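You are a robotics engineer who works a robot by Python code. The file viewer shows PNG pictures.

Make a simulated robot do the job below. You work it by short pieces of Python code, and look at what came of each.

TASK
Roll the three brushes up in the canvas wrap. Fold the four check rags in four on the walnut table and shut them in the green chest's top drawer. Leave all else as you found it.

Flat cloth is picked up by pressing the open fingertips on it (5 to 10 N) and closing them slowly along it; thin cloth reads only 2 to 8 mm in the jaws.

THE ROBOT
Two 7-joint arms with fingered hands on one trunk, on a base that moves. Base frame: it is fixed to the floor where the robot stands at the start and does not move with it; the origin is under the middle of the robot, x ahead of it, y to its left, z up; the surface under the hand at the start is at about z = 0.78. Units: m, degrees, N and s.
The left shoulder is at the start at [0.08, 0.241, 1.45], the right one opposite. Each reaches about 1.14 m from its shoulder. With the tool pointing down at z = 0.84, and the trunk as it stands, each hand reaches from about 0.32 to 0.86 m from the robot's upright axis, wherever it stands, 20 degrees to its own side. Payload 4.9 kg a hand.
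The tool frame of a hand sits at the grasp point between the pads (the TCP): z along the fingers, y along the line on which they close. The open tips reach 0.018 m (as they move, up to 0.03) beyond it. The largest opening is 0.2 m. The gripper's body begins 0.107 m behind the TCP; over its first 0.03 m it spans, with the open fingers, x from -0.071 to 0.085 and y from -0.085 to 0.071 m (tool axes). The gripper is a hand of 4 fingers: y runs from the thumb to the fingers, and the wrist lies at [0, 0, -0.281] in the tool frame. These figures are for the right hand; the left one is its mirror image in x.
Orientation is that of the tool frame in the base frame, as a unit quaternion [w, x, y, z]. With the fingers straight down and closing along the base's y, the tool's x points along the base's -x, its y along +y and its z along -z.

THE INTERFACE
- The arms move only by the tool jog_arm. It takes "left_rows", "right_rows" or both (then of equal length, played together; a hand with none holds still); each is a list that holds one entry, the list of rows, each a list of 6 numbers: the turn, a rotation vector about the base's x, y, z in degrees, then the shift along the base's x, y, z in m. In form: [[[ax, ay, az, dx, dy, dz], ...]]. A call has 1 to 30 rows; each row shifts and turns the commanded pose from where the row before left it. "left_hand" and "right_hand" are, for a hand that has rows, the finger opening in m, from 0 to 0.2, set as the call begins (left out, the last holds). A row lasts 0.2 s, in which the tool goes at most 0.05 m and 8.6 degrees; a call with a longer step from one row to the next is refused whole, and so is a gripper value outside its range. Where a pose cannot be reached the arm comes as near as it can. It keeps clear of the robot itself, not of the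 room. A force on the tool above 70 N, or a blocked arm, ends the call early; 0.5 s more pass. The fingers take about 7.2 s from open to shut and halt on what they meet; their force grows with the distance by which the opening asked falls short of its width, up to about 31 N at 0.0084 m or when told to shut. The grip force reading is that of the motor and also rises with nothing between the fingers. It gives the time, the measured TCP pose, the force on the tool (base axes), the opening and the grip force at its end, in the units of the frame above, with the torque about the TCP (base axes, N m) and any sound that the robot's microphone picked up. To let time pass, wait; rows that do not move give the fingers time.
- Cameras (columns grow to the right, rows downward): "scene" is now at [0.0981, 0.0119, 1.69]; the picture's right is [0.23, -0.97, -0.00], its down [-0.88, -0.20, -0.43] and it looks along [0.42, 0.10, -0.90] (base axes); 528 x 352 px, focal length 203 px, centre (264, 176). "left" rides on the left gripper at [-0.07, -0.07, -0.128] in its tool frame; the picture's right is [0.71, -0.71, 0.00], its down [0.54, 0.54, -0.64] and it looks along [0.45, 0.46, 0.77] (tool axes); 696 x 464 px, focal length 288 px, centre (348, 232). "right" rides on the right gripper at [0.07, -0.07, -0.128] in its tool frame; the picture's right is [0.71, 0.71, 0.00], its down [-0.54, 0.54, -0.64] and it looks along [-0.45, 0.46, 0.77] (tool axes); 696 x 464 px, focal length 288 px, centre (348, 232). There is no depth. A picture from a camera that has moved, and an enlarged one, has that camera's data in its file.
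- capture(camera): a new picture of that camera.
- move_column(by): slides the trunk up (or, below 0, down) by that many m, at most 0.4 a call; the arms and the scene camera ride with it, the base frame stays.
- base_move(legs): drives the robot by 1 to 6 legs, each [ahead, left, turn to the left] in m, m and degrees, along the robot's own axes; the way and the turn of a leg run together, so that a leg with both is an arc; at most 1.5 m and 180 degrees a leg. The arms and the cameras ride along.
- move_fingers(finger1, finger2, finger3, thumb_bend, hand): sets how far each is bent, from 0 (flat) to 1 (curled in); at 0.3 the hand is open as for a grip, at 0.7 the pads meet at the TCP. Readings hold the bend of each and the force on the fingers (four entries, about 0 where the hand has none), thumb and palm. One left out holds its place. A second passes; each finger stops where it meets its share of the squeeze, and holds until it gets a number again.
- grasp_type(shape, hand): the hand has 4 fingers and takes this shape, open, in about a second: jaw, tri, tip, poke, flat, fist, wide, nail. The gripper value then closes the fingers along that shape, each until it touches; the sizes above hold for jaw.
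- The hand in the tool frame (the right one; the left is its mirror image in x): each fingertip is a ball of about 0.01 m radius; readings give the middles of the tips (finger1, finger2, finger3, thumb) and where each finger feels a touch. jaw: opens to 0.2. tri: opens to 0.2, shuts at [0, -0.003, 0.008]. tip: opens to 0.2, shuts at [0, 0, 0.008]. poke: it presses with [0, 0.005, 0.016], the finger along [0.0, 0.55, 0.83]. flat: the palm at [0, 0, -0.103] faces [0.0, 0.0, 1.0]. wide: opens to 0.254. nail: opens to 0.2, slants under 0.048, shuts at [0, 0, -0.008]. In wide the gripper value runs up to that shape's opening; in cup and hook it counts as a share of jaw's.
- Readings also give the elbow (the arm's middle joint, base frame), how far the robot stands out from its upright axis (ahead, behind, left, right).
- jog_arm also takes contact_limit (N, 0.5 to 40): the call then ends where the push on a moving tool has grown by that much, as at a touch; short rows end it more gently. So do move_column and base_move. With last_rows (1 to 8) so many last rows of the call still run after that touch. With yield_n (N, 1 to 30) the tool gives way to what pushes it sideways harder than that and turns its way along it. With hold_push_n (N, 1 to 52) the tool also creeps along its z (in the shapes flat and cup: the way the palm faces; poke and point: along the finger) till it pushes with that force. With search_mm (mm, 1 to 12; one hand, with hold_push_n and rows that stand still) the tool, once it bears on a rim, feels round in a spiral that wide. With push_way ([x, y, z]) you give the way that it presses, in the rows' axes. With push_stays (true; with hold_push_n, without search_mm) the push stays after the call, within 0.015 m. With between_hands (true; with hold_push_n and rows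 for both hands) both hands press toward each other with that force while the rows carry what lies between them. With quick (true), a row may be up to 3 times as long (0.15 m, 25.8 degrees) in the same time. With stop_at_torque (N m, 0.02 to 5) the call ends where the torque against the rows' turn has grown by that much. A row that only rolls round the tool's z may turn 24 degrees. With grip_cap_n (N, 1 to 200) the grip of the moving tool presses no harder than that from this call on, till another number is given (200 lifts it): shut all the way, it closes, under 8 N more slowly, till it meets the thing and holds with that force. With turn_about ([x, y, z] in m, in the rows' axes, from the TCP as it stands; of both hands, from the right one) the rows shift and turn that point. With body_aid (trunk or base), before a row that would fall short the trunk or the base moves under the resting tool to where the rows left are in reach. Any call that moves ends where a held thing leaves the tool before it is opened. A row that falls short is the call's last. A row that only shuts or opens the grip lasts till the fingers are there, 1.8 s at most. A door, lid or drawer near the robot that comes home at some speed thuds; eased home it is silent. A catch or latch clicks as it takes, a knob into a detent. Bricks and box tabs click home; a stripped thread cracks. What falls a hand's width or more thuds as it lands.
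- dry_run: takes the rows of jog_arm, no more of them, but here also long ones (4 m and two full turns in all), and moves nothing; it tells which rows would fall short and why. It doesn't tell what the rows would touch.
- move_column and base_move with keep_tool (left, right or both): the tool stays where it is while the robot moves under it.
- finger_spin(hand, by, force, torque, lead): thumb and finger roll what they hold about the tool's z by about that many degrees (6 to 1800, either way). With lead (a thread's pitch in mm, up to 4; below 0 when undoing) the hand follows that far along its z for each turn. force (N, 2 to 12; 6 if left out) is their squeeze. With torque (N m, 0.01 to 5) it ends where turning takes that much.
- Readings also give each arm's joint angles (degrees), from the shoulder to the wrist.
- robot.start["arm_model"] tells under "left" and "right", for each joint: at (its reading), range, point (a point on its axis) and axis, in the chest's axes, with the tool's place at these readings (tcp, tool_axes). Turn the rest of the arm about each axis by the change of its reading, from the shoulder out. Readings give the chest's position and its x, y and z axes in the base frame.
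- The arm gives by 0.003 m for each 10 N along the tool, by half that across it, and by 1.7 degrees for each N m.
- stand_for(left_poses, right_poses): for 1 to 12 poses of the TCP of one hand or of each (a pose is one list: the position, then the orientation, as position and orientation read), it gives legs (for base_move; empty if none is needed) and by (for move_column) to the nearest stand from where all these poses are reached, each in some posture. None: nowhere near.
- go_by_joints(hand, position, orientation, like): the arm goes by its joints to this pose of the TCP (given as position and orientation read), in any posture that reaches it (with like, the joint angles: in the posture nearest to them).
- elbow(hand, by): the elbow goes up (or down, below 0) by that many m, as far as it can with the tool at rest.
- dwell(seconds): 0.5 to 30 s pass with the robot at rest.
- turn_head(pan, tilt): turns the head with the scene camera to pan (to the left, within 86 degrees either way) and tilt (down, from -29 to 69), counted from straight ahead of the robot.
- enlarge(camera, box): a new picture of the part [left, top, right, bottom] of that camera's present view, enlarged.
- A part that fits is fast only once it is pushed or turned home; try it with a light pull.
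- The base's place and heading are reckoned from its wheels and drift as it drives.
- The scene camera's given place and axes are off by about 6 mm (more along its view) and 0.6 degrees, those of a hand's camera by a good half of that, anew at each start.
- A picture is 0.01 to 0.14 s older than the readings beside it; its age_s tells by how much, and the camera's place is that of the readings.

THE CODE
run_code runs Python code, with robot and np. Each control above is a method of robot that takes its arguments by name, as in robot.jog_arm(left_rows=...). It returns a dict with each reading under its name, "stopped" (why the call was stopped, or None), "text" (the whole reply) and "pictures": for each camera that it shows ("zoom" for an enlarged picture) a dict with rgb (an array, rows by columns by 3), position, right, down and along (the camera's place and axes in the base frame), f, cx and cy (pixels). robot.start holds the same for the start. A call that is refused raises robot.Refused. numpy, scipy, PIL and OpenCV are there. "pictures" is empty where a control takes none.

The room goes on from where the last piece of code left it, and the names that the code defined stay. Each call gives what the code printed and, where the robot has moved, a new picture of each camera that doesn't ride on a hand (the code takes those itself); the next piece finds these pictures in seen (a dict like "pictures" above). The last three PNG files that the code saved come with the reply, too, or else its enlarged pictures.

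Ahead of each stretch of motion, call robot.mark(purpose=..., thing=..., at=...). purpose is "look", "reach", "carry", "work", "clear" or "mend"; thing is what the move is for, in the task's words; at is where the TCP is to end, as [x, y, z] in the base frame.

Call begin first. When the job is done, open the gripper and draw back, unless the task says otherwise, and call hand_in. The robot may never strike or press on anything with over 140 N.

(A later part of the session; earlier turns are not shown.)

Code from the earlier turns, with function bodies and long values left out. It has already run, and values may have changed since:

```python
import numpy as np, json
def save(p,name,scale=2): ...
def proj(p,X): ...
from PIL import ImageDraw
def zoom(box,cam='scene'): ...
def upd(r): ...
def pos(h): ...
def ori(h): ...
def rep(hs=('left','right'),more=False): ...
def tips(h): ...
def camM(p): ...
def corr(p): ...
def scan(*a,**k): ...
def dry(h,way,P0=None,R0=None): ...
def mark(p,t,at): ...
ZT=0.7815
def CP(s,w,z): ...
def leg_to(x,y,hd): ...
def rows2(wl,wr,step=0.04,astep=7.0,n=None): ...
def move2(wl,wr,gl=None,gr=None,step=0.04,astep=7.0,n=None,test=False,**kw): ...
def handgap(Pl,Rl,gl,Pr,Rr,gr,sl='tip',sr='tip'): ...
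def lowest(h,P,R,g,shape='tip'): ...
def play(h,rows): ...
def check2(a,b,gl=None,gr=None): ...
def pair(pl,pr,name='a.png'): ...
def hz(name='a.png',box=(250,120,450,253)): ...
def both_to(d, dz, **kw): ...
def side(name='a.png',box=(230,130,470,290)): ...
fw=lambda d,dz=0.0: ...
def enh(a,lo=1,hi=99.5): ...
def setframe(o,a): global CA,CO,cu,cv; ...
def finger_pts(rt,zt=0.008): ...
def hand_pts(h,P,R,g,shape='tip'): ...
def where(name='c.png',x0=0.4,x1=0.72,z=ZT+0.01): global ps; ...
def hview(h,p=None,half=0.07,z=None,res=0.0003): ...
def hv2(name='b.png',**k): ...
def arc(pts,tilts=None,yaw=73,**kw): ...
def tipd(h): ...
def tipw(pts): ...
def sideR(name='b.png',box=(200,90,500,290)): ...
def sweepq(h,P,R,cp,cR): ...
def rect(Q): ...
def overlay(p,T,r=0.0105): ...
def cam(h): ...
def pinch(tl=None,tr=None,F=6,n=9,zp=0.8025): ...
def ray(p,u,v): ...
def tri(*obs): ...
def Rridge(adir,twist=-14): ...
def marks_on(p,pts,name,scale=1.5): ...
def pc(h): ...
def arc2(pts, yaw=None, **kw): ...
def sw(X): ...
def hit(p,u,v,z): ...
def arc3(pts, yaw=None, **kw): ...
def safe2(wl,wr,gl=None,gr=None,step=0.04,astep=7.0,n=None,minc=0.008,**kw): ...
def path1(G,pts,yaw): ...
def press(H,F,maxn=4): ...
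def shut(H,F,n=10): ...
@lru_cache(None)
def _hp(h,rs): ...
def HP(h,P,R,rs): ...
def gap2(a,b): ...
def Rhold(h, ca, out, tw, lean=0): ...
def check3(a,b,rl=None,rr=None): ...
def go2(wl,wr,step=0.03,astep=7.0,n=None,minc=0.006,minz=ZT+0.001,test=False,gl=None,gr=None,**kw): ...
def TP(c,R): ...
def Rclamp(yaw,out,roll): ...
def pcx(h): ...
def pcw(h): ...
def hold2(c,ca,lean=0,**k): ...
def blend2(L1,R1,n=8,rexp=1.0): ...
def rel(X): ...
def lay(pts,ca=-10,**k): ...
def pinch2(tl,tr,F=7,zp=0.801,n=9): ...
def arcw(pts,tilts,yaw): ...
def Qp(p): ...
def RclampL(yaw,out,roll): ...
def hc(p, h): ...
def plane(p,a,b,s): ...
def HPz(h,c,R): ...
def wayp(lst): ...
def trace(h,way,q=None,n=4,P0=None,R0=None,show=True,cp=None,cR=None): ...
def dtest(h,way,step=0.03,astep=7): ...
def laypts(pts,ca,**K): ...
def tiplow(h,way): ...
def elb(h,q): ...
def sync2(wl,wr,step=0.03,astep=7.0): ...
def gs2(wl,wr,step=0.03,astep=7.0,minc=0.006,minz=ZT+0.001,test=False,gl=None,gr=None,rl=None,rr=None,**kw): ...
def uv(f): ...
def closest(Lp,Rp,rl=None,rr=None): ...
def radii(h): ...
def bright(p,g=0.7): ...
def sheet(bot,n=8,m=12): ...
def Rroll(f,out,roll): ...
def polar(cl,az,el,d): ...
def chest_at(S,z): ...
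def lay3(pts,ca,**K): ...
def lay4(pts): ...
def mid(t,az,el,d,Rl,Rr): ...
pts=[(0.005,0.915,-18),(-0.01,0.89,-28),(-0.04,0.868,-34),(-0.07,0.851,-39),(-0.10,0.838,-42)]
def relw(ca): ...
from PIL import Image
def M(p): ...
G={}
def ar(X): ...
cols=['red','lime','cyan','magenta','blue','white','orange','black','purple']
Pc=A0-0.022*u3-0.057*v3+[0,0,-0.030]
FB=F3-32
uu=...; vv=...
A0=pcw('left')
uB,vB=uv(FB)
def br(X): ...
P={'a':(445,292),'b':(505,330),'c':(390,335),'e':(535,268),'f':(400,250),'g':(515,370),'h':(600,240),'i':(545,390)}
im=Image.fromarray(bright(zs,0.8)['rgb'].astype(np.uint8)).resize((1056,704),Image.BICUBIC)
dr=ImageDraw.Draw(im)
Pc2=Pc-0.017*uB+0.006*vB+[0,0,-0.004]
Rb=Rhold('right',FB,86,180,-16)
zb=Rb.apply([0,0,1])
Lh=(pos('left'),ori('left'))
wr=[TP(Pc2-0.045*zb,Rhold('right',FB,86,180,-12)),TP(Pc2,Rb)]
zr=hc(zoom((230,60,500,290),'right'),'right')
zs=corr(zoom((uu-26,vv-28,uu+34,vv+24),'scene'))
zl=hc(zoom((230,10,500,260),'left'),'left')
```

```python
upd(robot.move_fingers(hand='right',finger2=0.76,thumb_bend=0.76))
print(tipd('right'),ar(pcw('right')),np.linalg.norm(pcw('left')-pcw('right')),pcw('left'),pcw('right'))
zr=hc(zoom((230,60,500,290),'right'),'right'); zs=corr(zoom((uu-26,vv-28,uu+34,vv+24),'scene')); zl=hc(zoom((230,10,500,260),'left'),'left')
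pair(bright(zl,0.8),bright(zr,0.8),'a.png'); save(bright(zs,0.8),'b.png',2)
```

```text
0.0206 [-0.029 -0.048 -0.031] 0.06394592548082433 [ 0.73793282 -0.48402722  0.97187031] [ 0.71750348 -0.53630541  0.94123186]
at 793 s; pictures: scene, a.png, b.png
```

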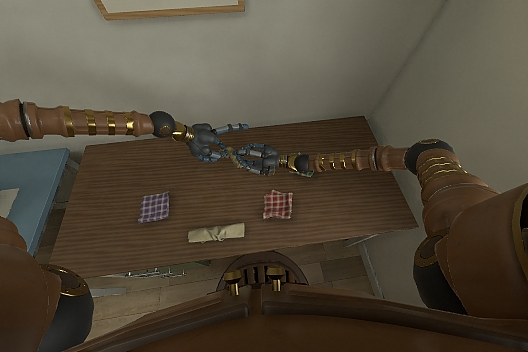

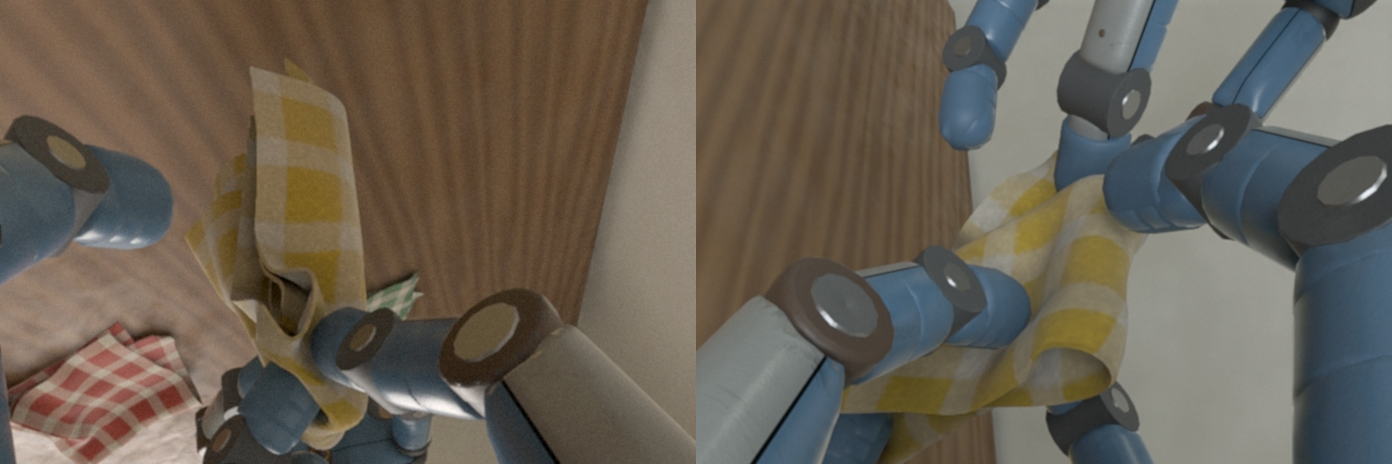

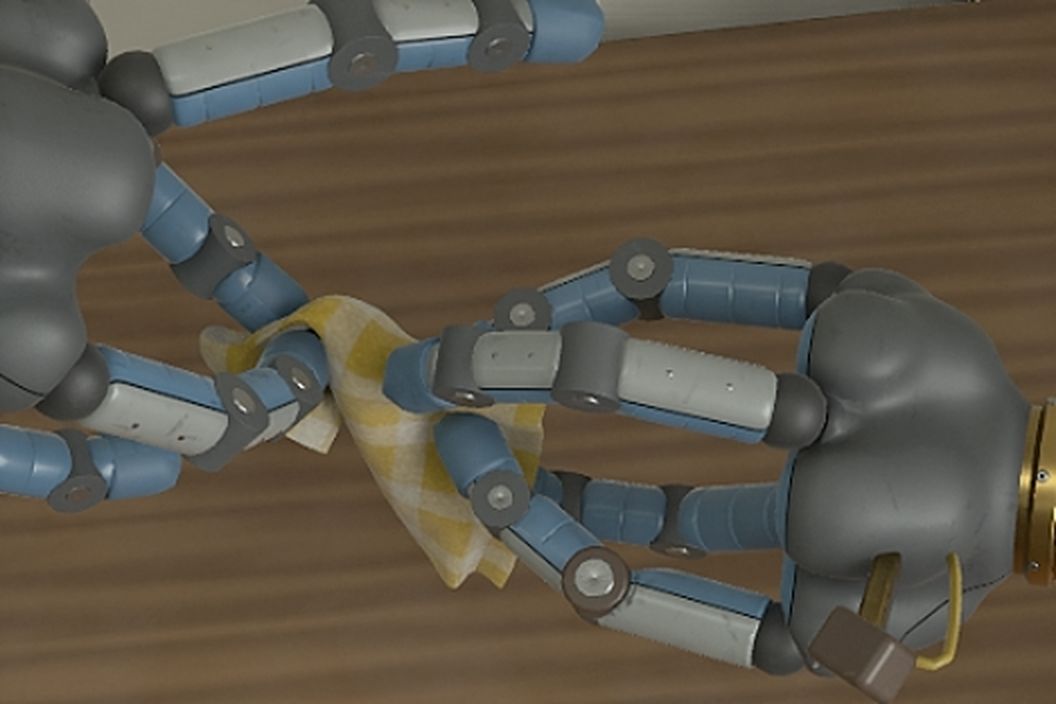

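```python
OL,OR=pcx('left'),pcx('right'); cl,cr=pcw('left'),pcw('right')
F4=-8; setframe((0.77,-0.425),F4)
K=dict(d=0.072,ol=33,orr=54,tl=18,tr=180)
L1,R1=hold2(CP(-0.01,0,0.94),F4,0,**K); cl1=L1[0]+L1[1].apply(OL)
def mid(t,az,el,d,Rl,Rr):
    a=cl*(1-t)+cl1*t; return HPz('left',a,Rl),HPz('right',polar(a,az,el,d),Rr)
W=[mid(0.25,-108,-24,0.067,Rhold('left',-8,37,18),Rhold('right',-18,85,180,-11)),
   mid(0.5,-104,-17,0.07,Rhold('left',-8,37,18),Rhold('right',-14,80,180,-6)),
   mid(0.75,-100,-9,0.071,Rhold('left',-8,35,18),Rhold('right',-10,69,180,-2)),(L1,R1)]
wl=[w[0] for w in W]; wr=[w[1] for w in W]
print(trace('left',wl,show=False),trace('right',wr,show=False))
mark('work','yellow check rag',L1[0])
r=gs2(wl,wr,step=0.022,astep=5)
rep(); print(tipd('left'),tipd('right'))
uu,vv=proj(corr(robot.capture(camera='scene')['pictures']['scene']),CP(0,0,0.88))
zr=hc(zoom((200,40,500,320),'right'),'right'); zs=corr(zoom((uu-30,vv-28,uu+30,vv+24),'scene')); zl=hc(zoom((200,10,500,280),'left'),'left')
pair(bright(zl,0.8),bright(zr,0.8),'a.png'); save(bright(zs,0.8),'b.png',2)
K=dict(d=0.074,ol=33,orr=44,tl=20,tr=180)
wl,wr=laypts([(0.0,0.932,-9)]+pts,F4,**K); a,b=relw(F4)
gs2(wl+a,wr+b,step=0.022,astep=6,test=True)
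for P,R in wr[-1:]+b:
    H=HP('right',P,R,(0.05,0.03,0.068,0.03)); m=(H[:,0]-H[:,3]<0.60)&(H[:,1]-H[:,3]<-0.57); print(P.round(3),(H[m,2]-H[m,3]).min().round(3) if m.any() else None)
```

```text
[  58.    81.6 -117.5   97.2  109.9  -44.5 -136.5] [  15.2   90.6 -140.6   89.3   43.4   19.6  125.8]
t 796.7 stopped None base [0.103, -0.4979, -9.1] chest z 1.4551
  left [0.7661, -0.3854, 0.9457] z [-0.08 -0.54 -0.84] y [-0.98 -0.12  0.17] F [-1.9, -2.1, -1.9] gap 0.053 grip 0.1 ff [0.0, 0.0, 0.0, 0.1, 0.0, 0.0] q [57.4, 83.9, -119.7, 98.2, 112.6, -41.6, -137.4]
  right [0.7461, -0.463, 0.9432] z [ 0.11  0.8  -0.59] y [ 0.99 -0.13 -0.  ] F [2.9, -1.0, -0.8] gap 0.0353 grip 0.1 ff [0.0, 0.0, 0.0, 0.1, 0.1, 0.0] q [15.6, 90.7, -140.2, 90.1, 42.8, 18.9, 125.8]
0.0196 0.0196
NOT MOVED 19 [0.025 0.024 0.02  0.018 0.018 0.018 0.018 0.018 0.018 0.018 0.018 0.02
 0.028 0.031 0.038 0.046 0.054 0.061 0.065] 0.786 every row is in reach

[ 0.657 -0.45   0.836] 0.847
[ 0.638 -0.453  0.837] 0.839
[ 0.616 -0.465  0.841] 0.823
[ 0.609 -0.487  0.864] 0.83
[ 0.618 -0.508  0.911] 0.883
at 797 s; pictures: scene, a.png, b.png
```

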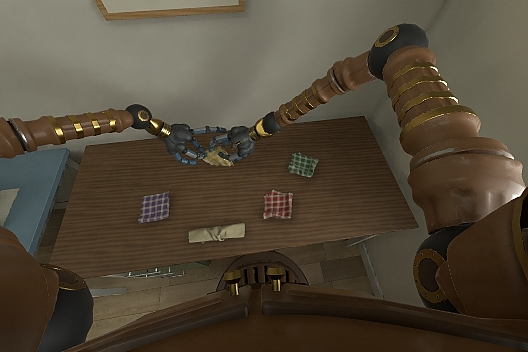

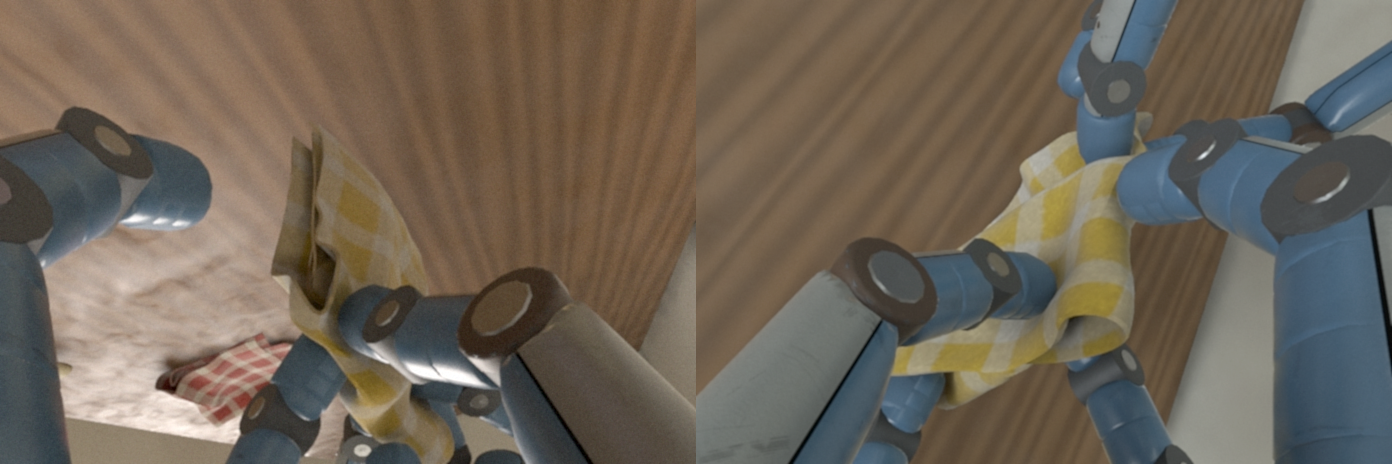

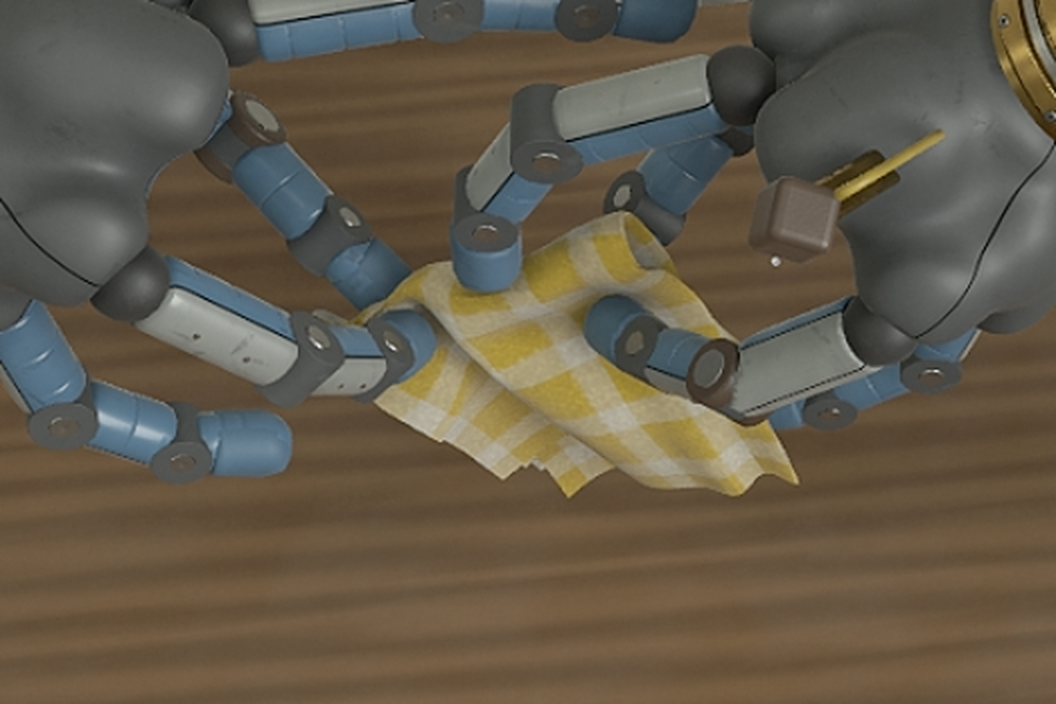

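```python
zr=hc(zoom((250,70,430,310),'right'),'right'); zl=hc(zoom((270,70,450,290),'left'),'left'); zs=corr(zoom((uu-16,vv-15,uu+20,vv+11),'scene'))
A0=pcw('left'); B0=pcw('right'); print(rel(A0),rel(B0),[rel(t) for t in tips('right')])
MK={'A':A0,'B':B0,'A-10':A0-[0,0,0.1],'B-10':B0-[0,0,0.1]}
marks_on(bright(zr,0.7),MK,'a.png',1.6); marks_on(bright(zl,0.7),MK,'b.png',1.6); marks_on(bright(zs,0.7),MK,'c.png',2)
```

```text
[-0.011  0.036  0.94 ] [-0.012 -0.037  0.94 ] [array([-0.018, -0.005,  0.979]), array([-0.002, -0.034,  0.938]), array([-0.019, -0.074,  0.884]), array([-0.021, -0.039,  0.942])]
at 797 s; pictures: a.png, b.png, c.png
```

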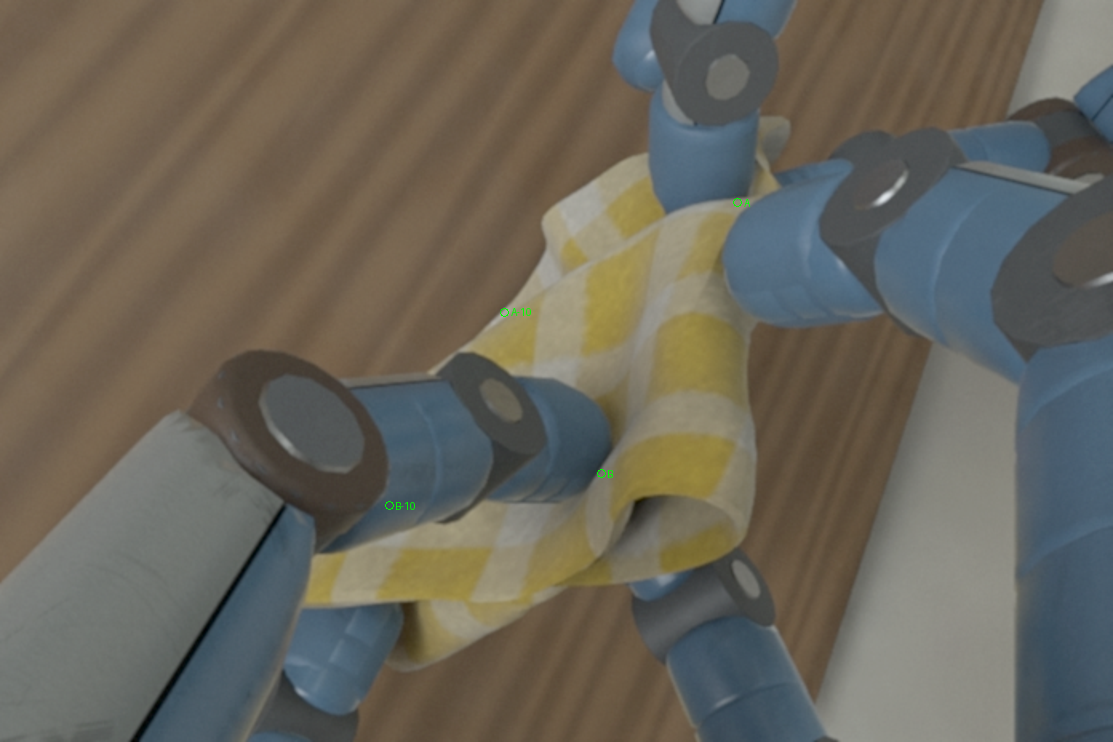

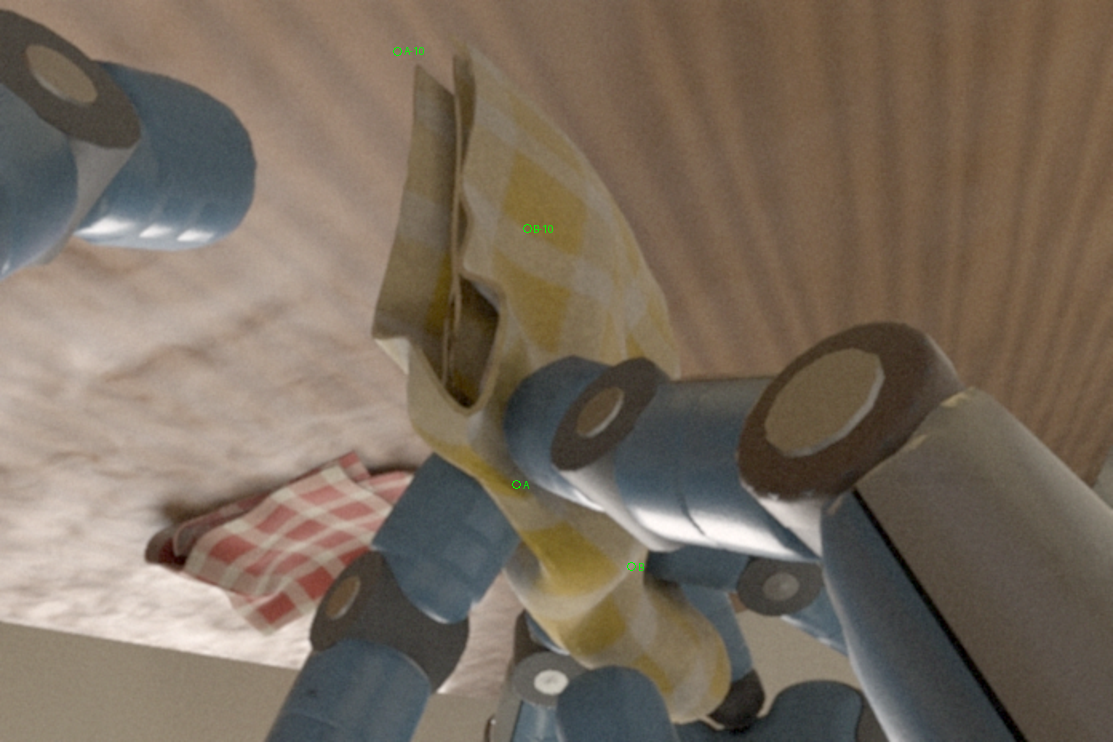

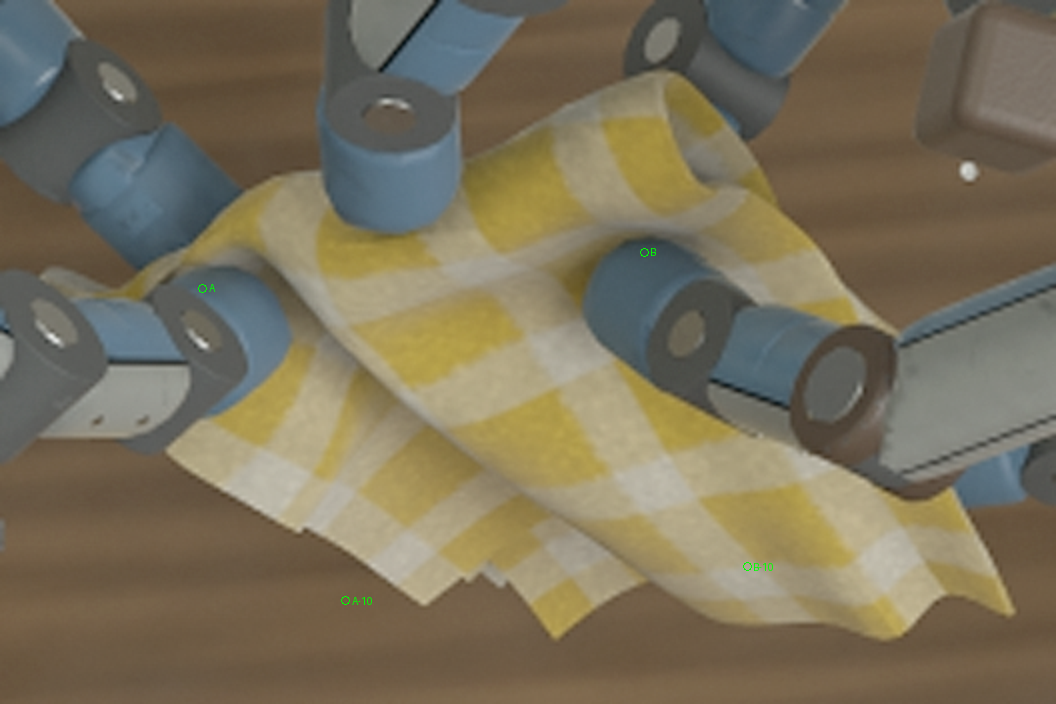

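```python
K=dict(d=0.074,ol=33,orr=44,tl=20,tr=180)
wl,wr=laypts([(0.0,0.934,-9)]+pts,F4,**K); u4,v4=uv(F4)
off=[0.011*(np.sin(np.radians(t))*u4-np.cos(np.radians(t))*np.array([0,0,1])) for t in (0,15,35,55,72,85)]
wr=[(P+o,R) for (P,R),o in zip(wr,off)]
mark('work','yellow check rag',wl[-1][0])
r=gs2(wl,wr,step=0.02,astep=6)
rep()
pl=cam('left'); pr=cam('right'); pair(pl,pr,'a.png')
uu,vv=proj(corr(robot.capture(camera='scene')['pictures']['scene']),CP(-0.06,0,0.8))
z=zoom((uu-36,vv-24,uu+36,vv+24)); save(bright(z,0.8),'z.png',1.6)
```

```text
t 800.1 stopped None base [0.103, -0.498, -9.1] chest z 1.4546
  left [0.6737, -0.3712, 0.8432] z [ 0.48 -0.62 -0.62] y [-0.85 -0.18 -0.49] F [-1.7, -3.5, -0.1] gap 0.053 grip 0.0 ff [0.0, 0.1, 0.0, 0.0, 0.1, 0.0] q [90.5, 59.7, -136.2, 113.0, 31.2, -16.2, -118.3]
  right [0.668, -0.452, 0.8353] z [ 0.58  0.62 -0.54] y [ 0.73 -0.1   0.67] F [2.0, -0.9, 1.6] gap 0.0353 grip 0.1 ff [0.0, 0.0, 0.0, 0.0, 0.0, 0.0] q [45.4, 47.3, -126.4, 102.5, -10.8, -26.8, 96.0]
at 800 s; pictures: scene, a.png, z.png
```

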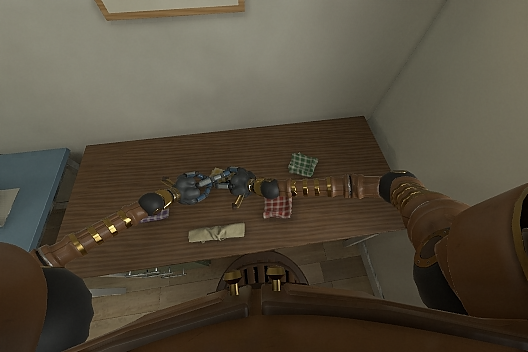

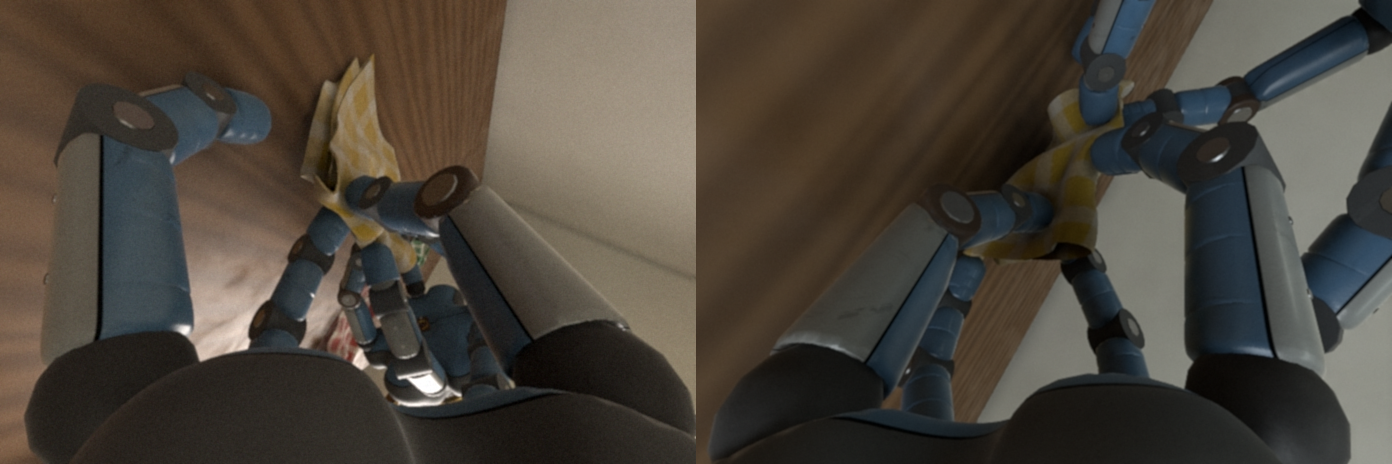

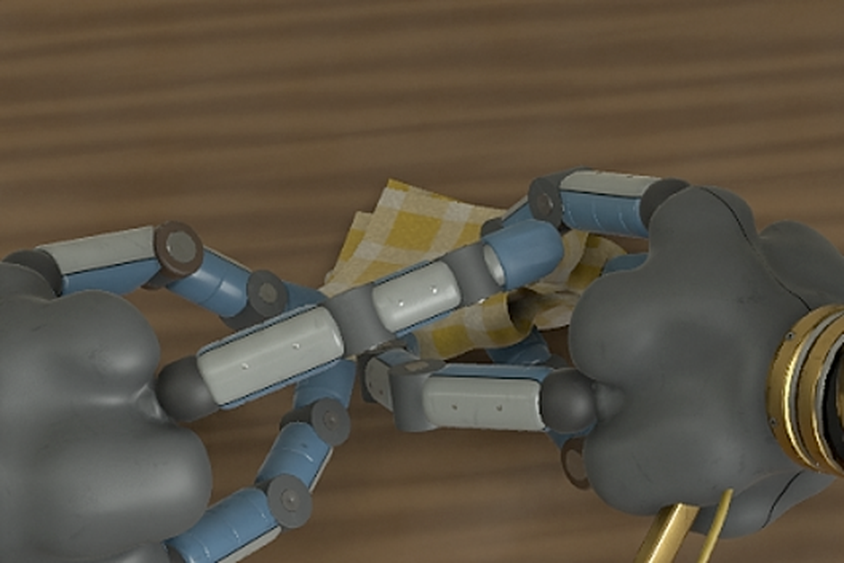

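```python
zr=hc(zoom((250,70,430,310),'right'),'right'); zl=hc(zoom((270,30,450,290),'left'),'left'); zs=corr(zoom((uu-14,vv-14,uu+22,vv+12),'scene'))
A0=pcw('left'); B0=pcw('right'); print(rel(A0),rel(B0),[rel(t) for t in tips('right')])
MK={'A':A0,'B':B0,'l0':CP(-0.05,0.06,ZT),'l1':CP(0.0,0.06,ZT),'r0':CP(-0.05,-0.06,ZT),'r1':CP(0,-0.06,ZT)}
marks_on(bright(zr,0.55),MK,'a.png',1.6); marks_on(bright(zl,0.6),MK,'b.png',1.6); marks_on(bright(zs,0.7),MK,'c.png',2)
```

```text
[-0.1    0.036  0.839] [-0.09  -0.037  0.837] [array([-0.117,  0.001,  0.857]), array([-0.081, -0.035,  0.841]), array([-0.062, -0.084,  0.796]), array([-0.098, -0.039,  0.833])]
at 800 s; pictures: a.png, b.png, c.png
```

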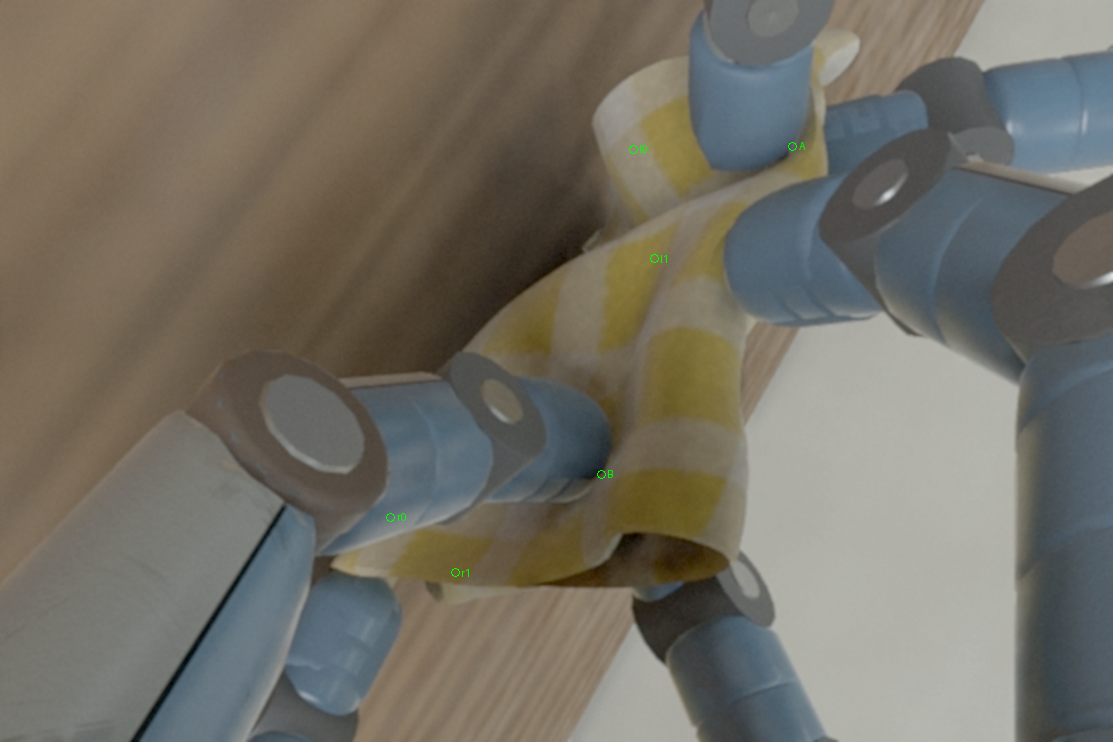

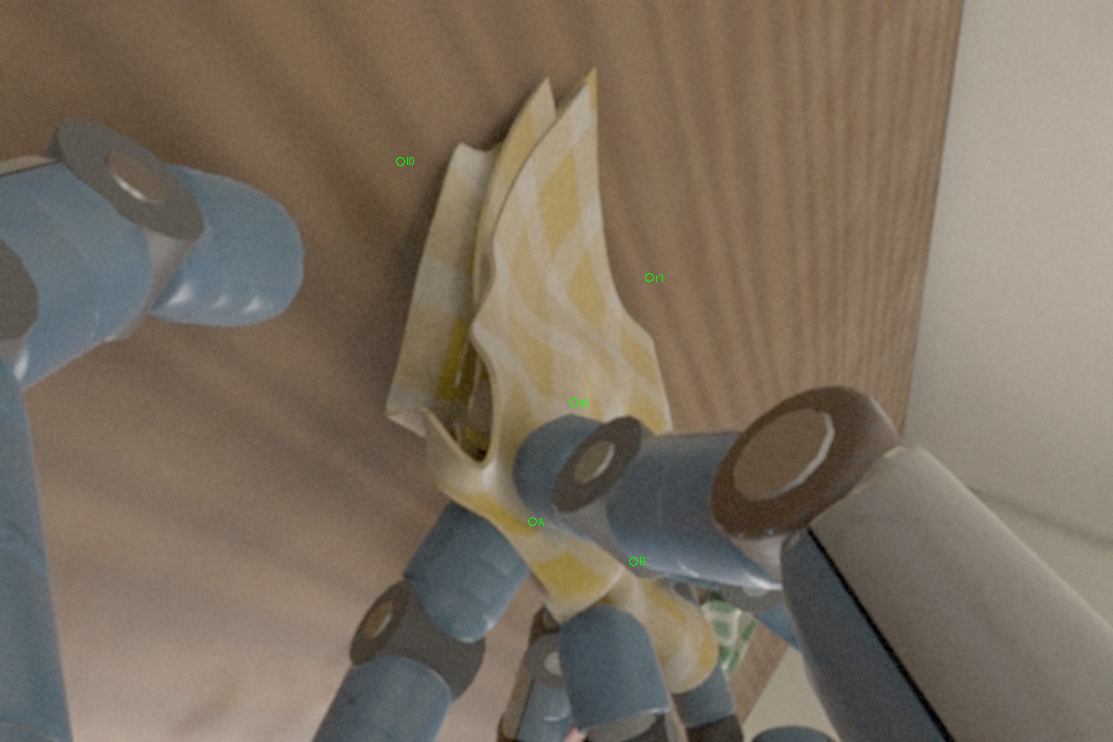

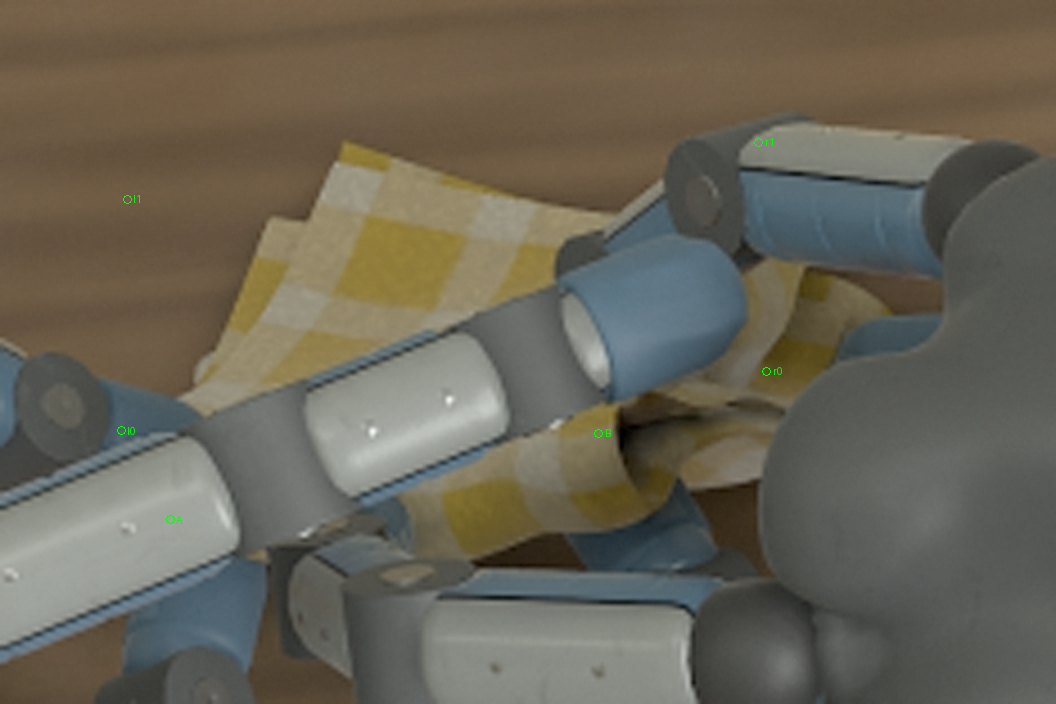

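```python
rl0=radii('left')
for r3 in (0.068,0.095,0.11):
  for ol,orr in ((33,44),(33,36),(36,32),(40,28),(33,30)):
    for zf in (0.84,):
        Kt=dict(d=0.076,ol=ol,orr=orr,tl=20,tr=180)
        L,R_=hold2(CP(-0.1,0,zf),F4,-42,**Kt)
        A=HP('left',L[0],L[1],rl0); B=HP('right',R_[0],R_[1],(0.05,0.015,r3,0.005))
        tip=R_[0]+R_[1].apply([-r3,0,0.008])
        print(r3,ol,orr,'gap',round(gap2(A,B),3),'lowA',(A[:,2]-A[:,3]).min().round(4),'lowB',(B[:,2]-B[:,3]).min().round(4),'tip3',rel(tip))
```

```text
0.068 33 44 gap 0.02 lowA 0.7878 lowB 0.7878 tip3 [-0.073 -0.085  0.798]
0.068 33 36 gap 0.008 lowA 0.7878 lowB 0.7937 tip3 [-0.078 -0.091  0.804]
0.068 36 32 gap 0.008 lowA 0.785 lowB 0.7965 tip3 [-0.08  -0.094  0.807]
0.068 40 28 gap 0.011 lowA 0.7813 lowB 0.7995 tip3 [-0.083 -0.097  0.81 ]
0.068 33 30 gap -0.002 lowA 0.7878 lowB 0.798 tip3 [-0.082 -0.095  0.808]
0.095 33 44 gap 0.02 lowA 0.7878 lowB 0.7745 tip3 [-0.06  -0.104  0.785]
0.095 33 36 gap 0.008 lowA 0.7878 lowB 0.7819 tip3 [-0.067 -0.113  0.792]
0.095 36 32 gap 0.008 lowA 0.785 lowB 0.7859 tip3 [-0.071 -0.117  0.796]
0.095 40 28 gap 0.011 lowA 0.7813 lowB 0.7901 tip3 [-0.075 -0.121  0.8  ]
0.095 33 30 gap -0.002 lowA 0.7878 lowB 0.788 tip3 [-0.073 -0.119  0.798]
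0.11 33 44 gap 0.02 lowA 0.7878 lowB 0.7668 tip3 [-0.054 -0.115  0.777]
0.11 33 36 gap 0.008 lowA 0.7878 lowB 0.7753 tip3 [-0.061 -0.125  0.785]
0.11 36 32 gap 0.008 lowA 0.785 lowB 0.78 tip3 [-0.065 -0.13   0.79 ]
0.11 40 28 gap 0.011 lowA 0.7813 lowB 0.7849 tip3 [-0.07  -0.134  0.795]
0.11 33 30 gap -0.002 lowA 0.7878 lowB 0.7824 tip3 [-0.068 -0.132  0.792]
at 800 s; pictures: none, as the robot has not moved
```

```python
K=dict(d=0.076,ol=33,orr=42,tl=20,tr=180)
wl,wr=laypts([(-0.085,0.872,-36),(-0.045,0.91,-22),(0.0,0.934,-8)],F4,**K)
off=[0.011*(np.sin(np.radians(t))*u4-np.cos(np.radians(t))*np.array([0,0,1])) for t in (55,20,0)]
wr=[(P+o,R) for (P,R),o in zip(wr,off)]
mark('mend','yellow check rag',wl[-1][0])
r=gs2(wl,wr,step=0.022,astep=6)
upd(robot.move_fingers(hand='right',finger3=0.36))
rep(); print(radii('right'),tipd('left'),tipd('right'))
uu,vv=proj(corr(robot.capture(camera='scene')['pictures']['scene']),CP(0,0,0.88))
zr=hc(zoom((230,70,430,310),'right'),'right'); zl=hc(zoom((250,50,450,290),'left'),'left'); zs=corr(zoom((uu-18,vv-15,uu+22,vv+13),'scene'))
A0=pcw('left'); B0=pcw('right'); print(rel(A0),rel(B0),[rel(t) for t in tips('right')])
MK={'A':A0,'B':B0,'A-10':A0-[0,0,0.1],'B-10':B0-[0,0,0.1]}
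marks_on(bright(zr,0.7),MK,'a.png',1.6); marks_on(bright(zl,0.7),MK,'b.png',1.6); marks_on(bright(zs,0.7),MK,'c.png',2)
```

```text
t 804.8 stopped None base [0.103, -0.4979, -9.1] chest z 1.4547
  left [0.7764, -0.3827, 0.9381] z [ 0.04 -0.55 -0.83] y [-0.99 -0.15  0.05] F [-0.8, -3.7, -0.2] gap 0.053 grip 0.1 ff [0.1, 0.1, 0.0, 0.1, 0.1, 0.0] q [59.4, 83.4, -120.9, 101.1, 104.4, -34.8, -134.2]
  right [0.7567, -0.4653, 0.9256] z [ 0.2   0.65 -0.73] y [ 0.98 -0.14  0.14] F [0.7, -0.5, -1.3] gap 0.0353 grip 0.0 ff [0.0, 0.1, 0.0, 0.0, 0.1, 0.0] q [12.8, 93.0, -139.2, 94.0, 56.0, 2.6, 110.1]
(0.05, 0.016, 0.095, 0.003) 0.0184 0.0196
[0.    0.039 0.933] [-0.    -0.038  0.923] [array([-0.011,  0.001,  0.953]), array([ 0.009, -0.036,  0.921]), array([ 0.002, -0.107,  0.857]), array([-0.01 , -0.04 ,  0.924])]
at 805 s; pictures: scene, a.png, b.png, c.png
```

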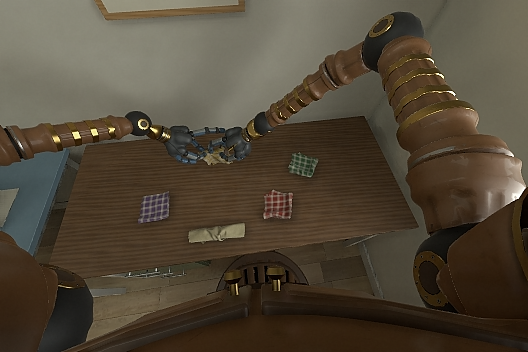

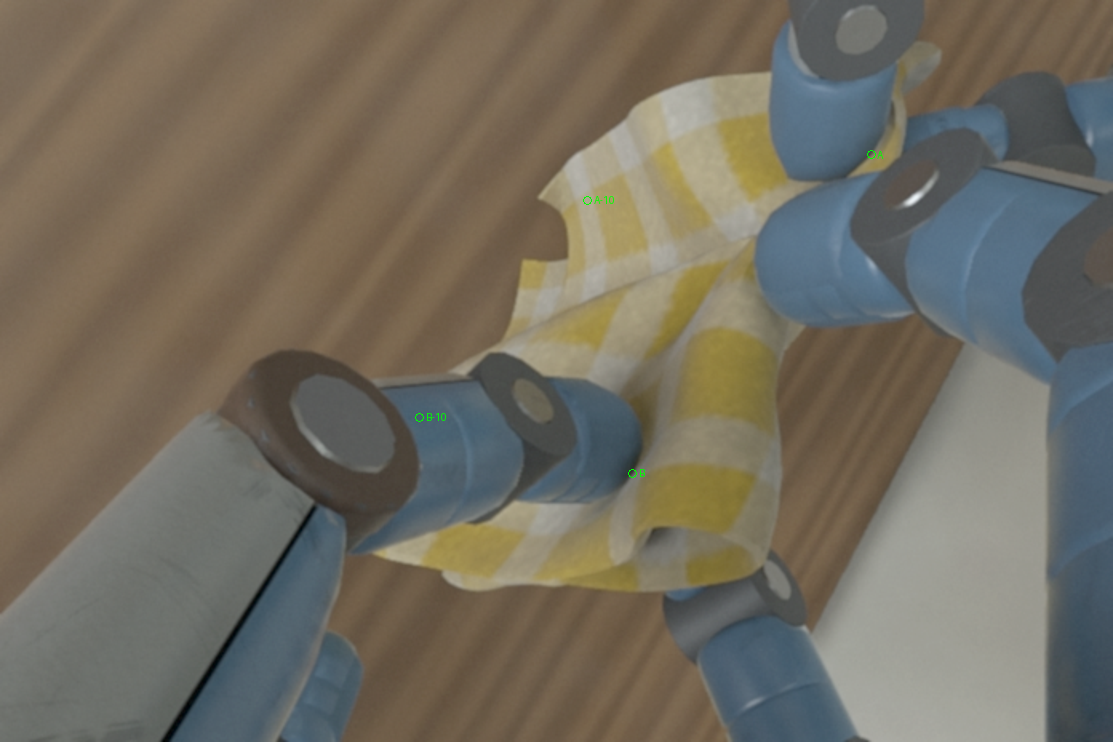

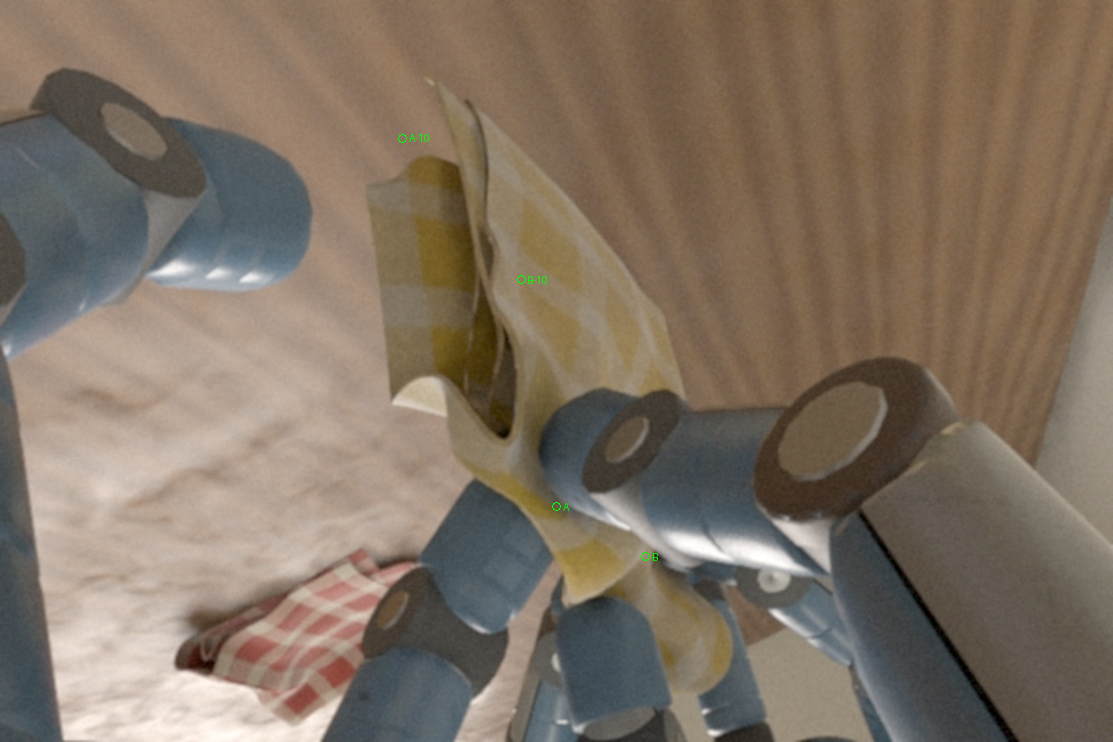

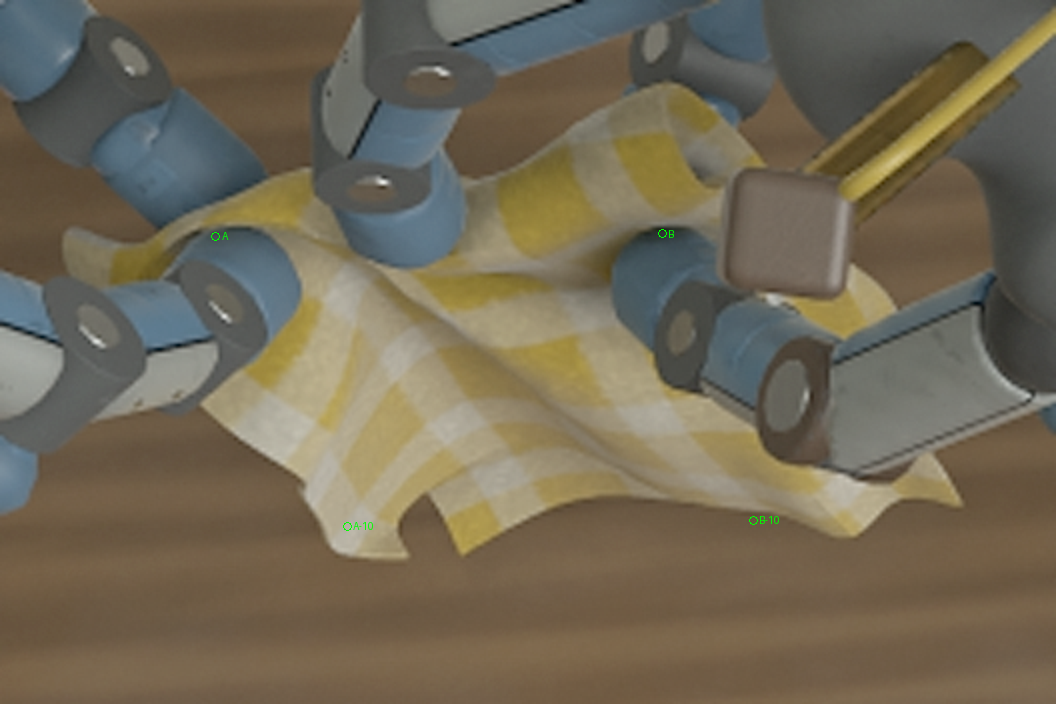

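```python
K=dict(d=0.077,ol=33,orr=38,tl=20,tr=180)
pts2=[(0.005,0.915,-18),(-0.012,0.89,-28),(-0.042,0.869,-34),(-0.075,0.855,-39),(-0.108,0.846,-42)]
wl,wr=laypts(pts2,F4,**K)
off=[0.011*(np.sin(np.radians(t))*u4-np.cos(np.radians(t))*np.array([0,0,1])) for t in (15,35,55,72,88)]
wr=[(P+o,R) for (P,R),o in zip(wr,off)]
mark('work','yellow check rag',wl[-1][0])
r=gs2(wl,wr,step=0.02,astep=6)
rep()
uu,vv=proj(corr(robot.capture(camera='scene')['pictures']['scene']),CP(-0.06,0,0.8))
zr=hc(zoom((230,70,430,310),'right'),'right'); zl=hc(zoom((270,30,450,290),'left'),'left'); zs=corr(zoom((uu-16,vv-14,uu+22,vv+12),'scene'))
A0=pcw('left'); B0=pcw('right'); print(rel(A0),rel(B0),[rel(t) for t in tips('right')])
MK={'A':A0,'B':B0,'l0':CP(-0.05,0.06,ZT),'l1':CP(0.0,0.06,ZT),'r0':CP(-0.05,-0.06,ZT),'r1':CP(0,-0.06,ZT)}
marks_on(bright(zr,0.55),MK,'a.png',1.6); marks_on(bright(zl,0.6),MK,'b.png',1.6); marks_on(bright(zs,0.7),MK,'c.png',2)
```

```text
t 807.6 stopped None base [0.103, -0.498, -9.1] chest z 1.4541
  left [0.6657, -0.3688, 0.8511] z [ 0.47 -0.62 -0.62] y [-0.86 -0.17 -0.48] F [0.3, -2.3, -1.3] gap 0.053 grip 0.0 ff [0.1, 0.0, 0.0, 0.0, 0.1, 0.0] q [91.6, 60.5, -136.4, 114.8, 33.2, -17.1, -120.1]
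  right [0.6586, -0.4515, 0.8437] z [ 0.61  0.54 -0.58] y [ 0.74 -0.1   0.67] F [3.5, -1.1, 0.6] gap 0.0353 grip 0.1 ff [0.0, 0.0, 0.0, 0.1, 0.1, 0.0] q [41.8, 49.6, -127.1, 106.7, -11.2, -38.1, 100.0]
[-0.109  0.038  0.847] [-0.099 -0.038  0.845] [array([-0.123,  0.003,  0.862]), array([-0.09 , -0.037,  0.849]), array([-0.063, -0.112,  0.796]), array([-0.107, -0.04 ,  0.841])]
at 808 s; pictures: scene, a.png, b.png, c.png
```

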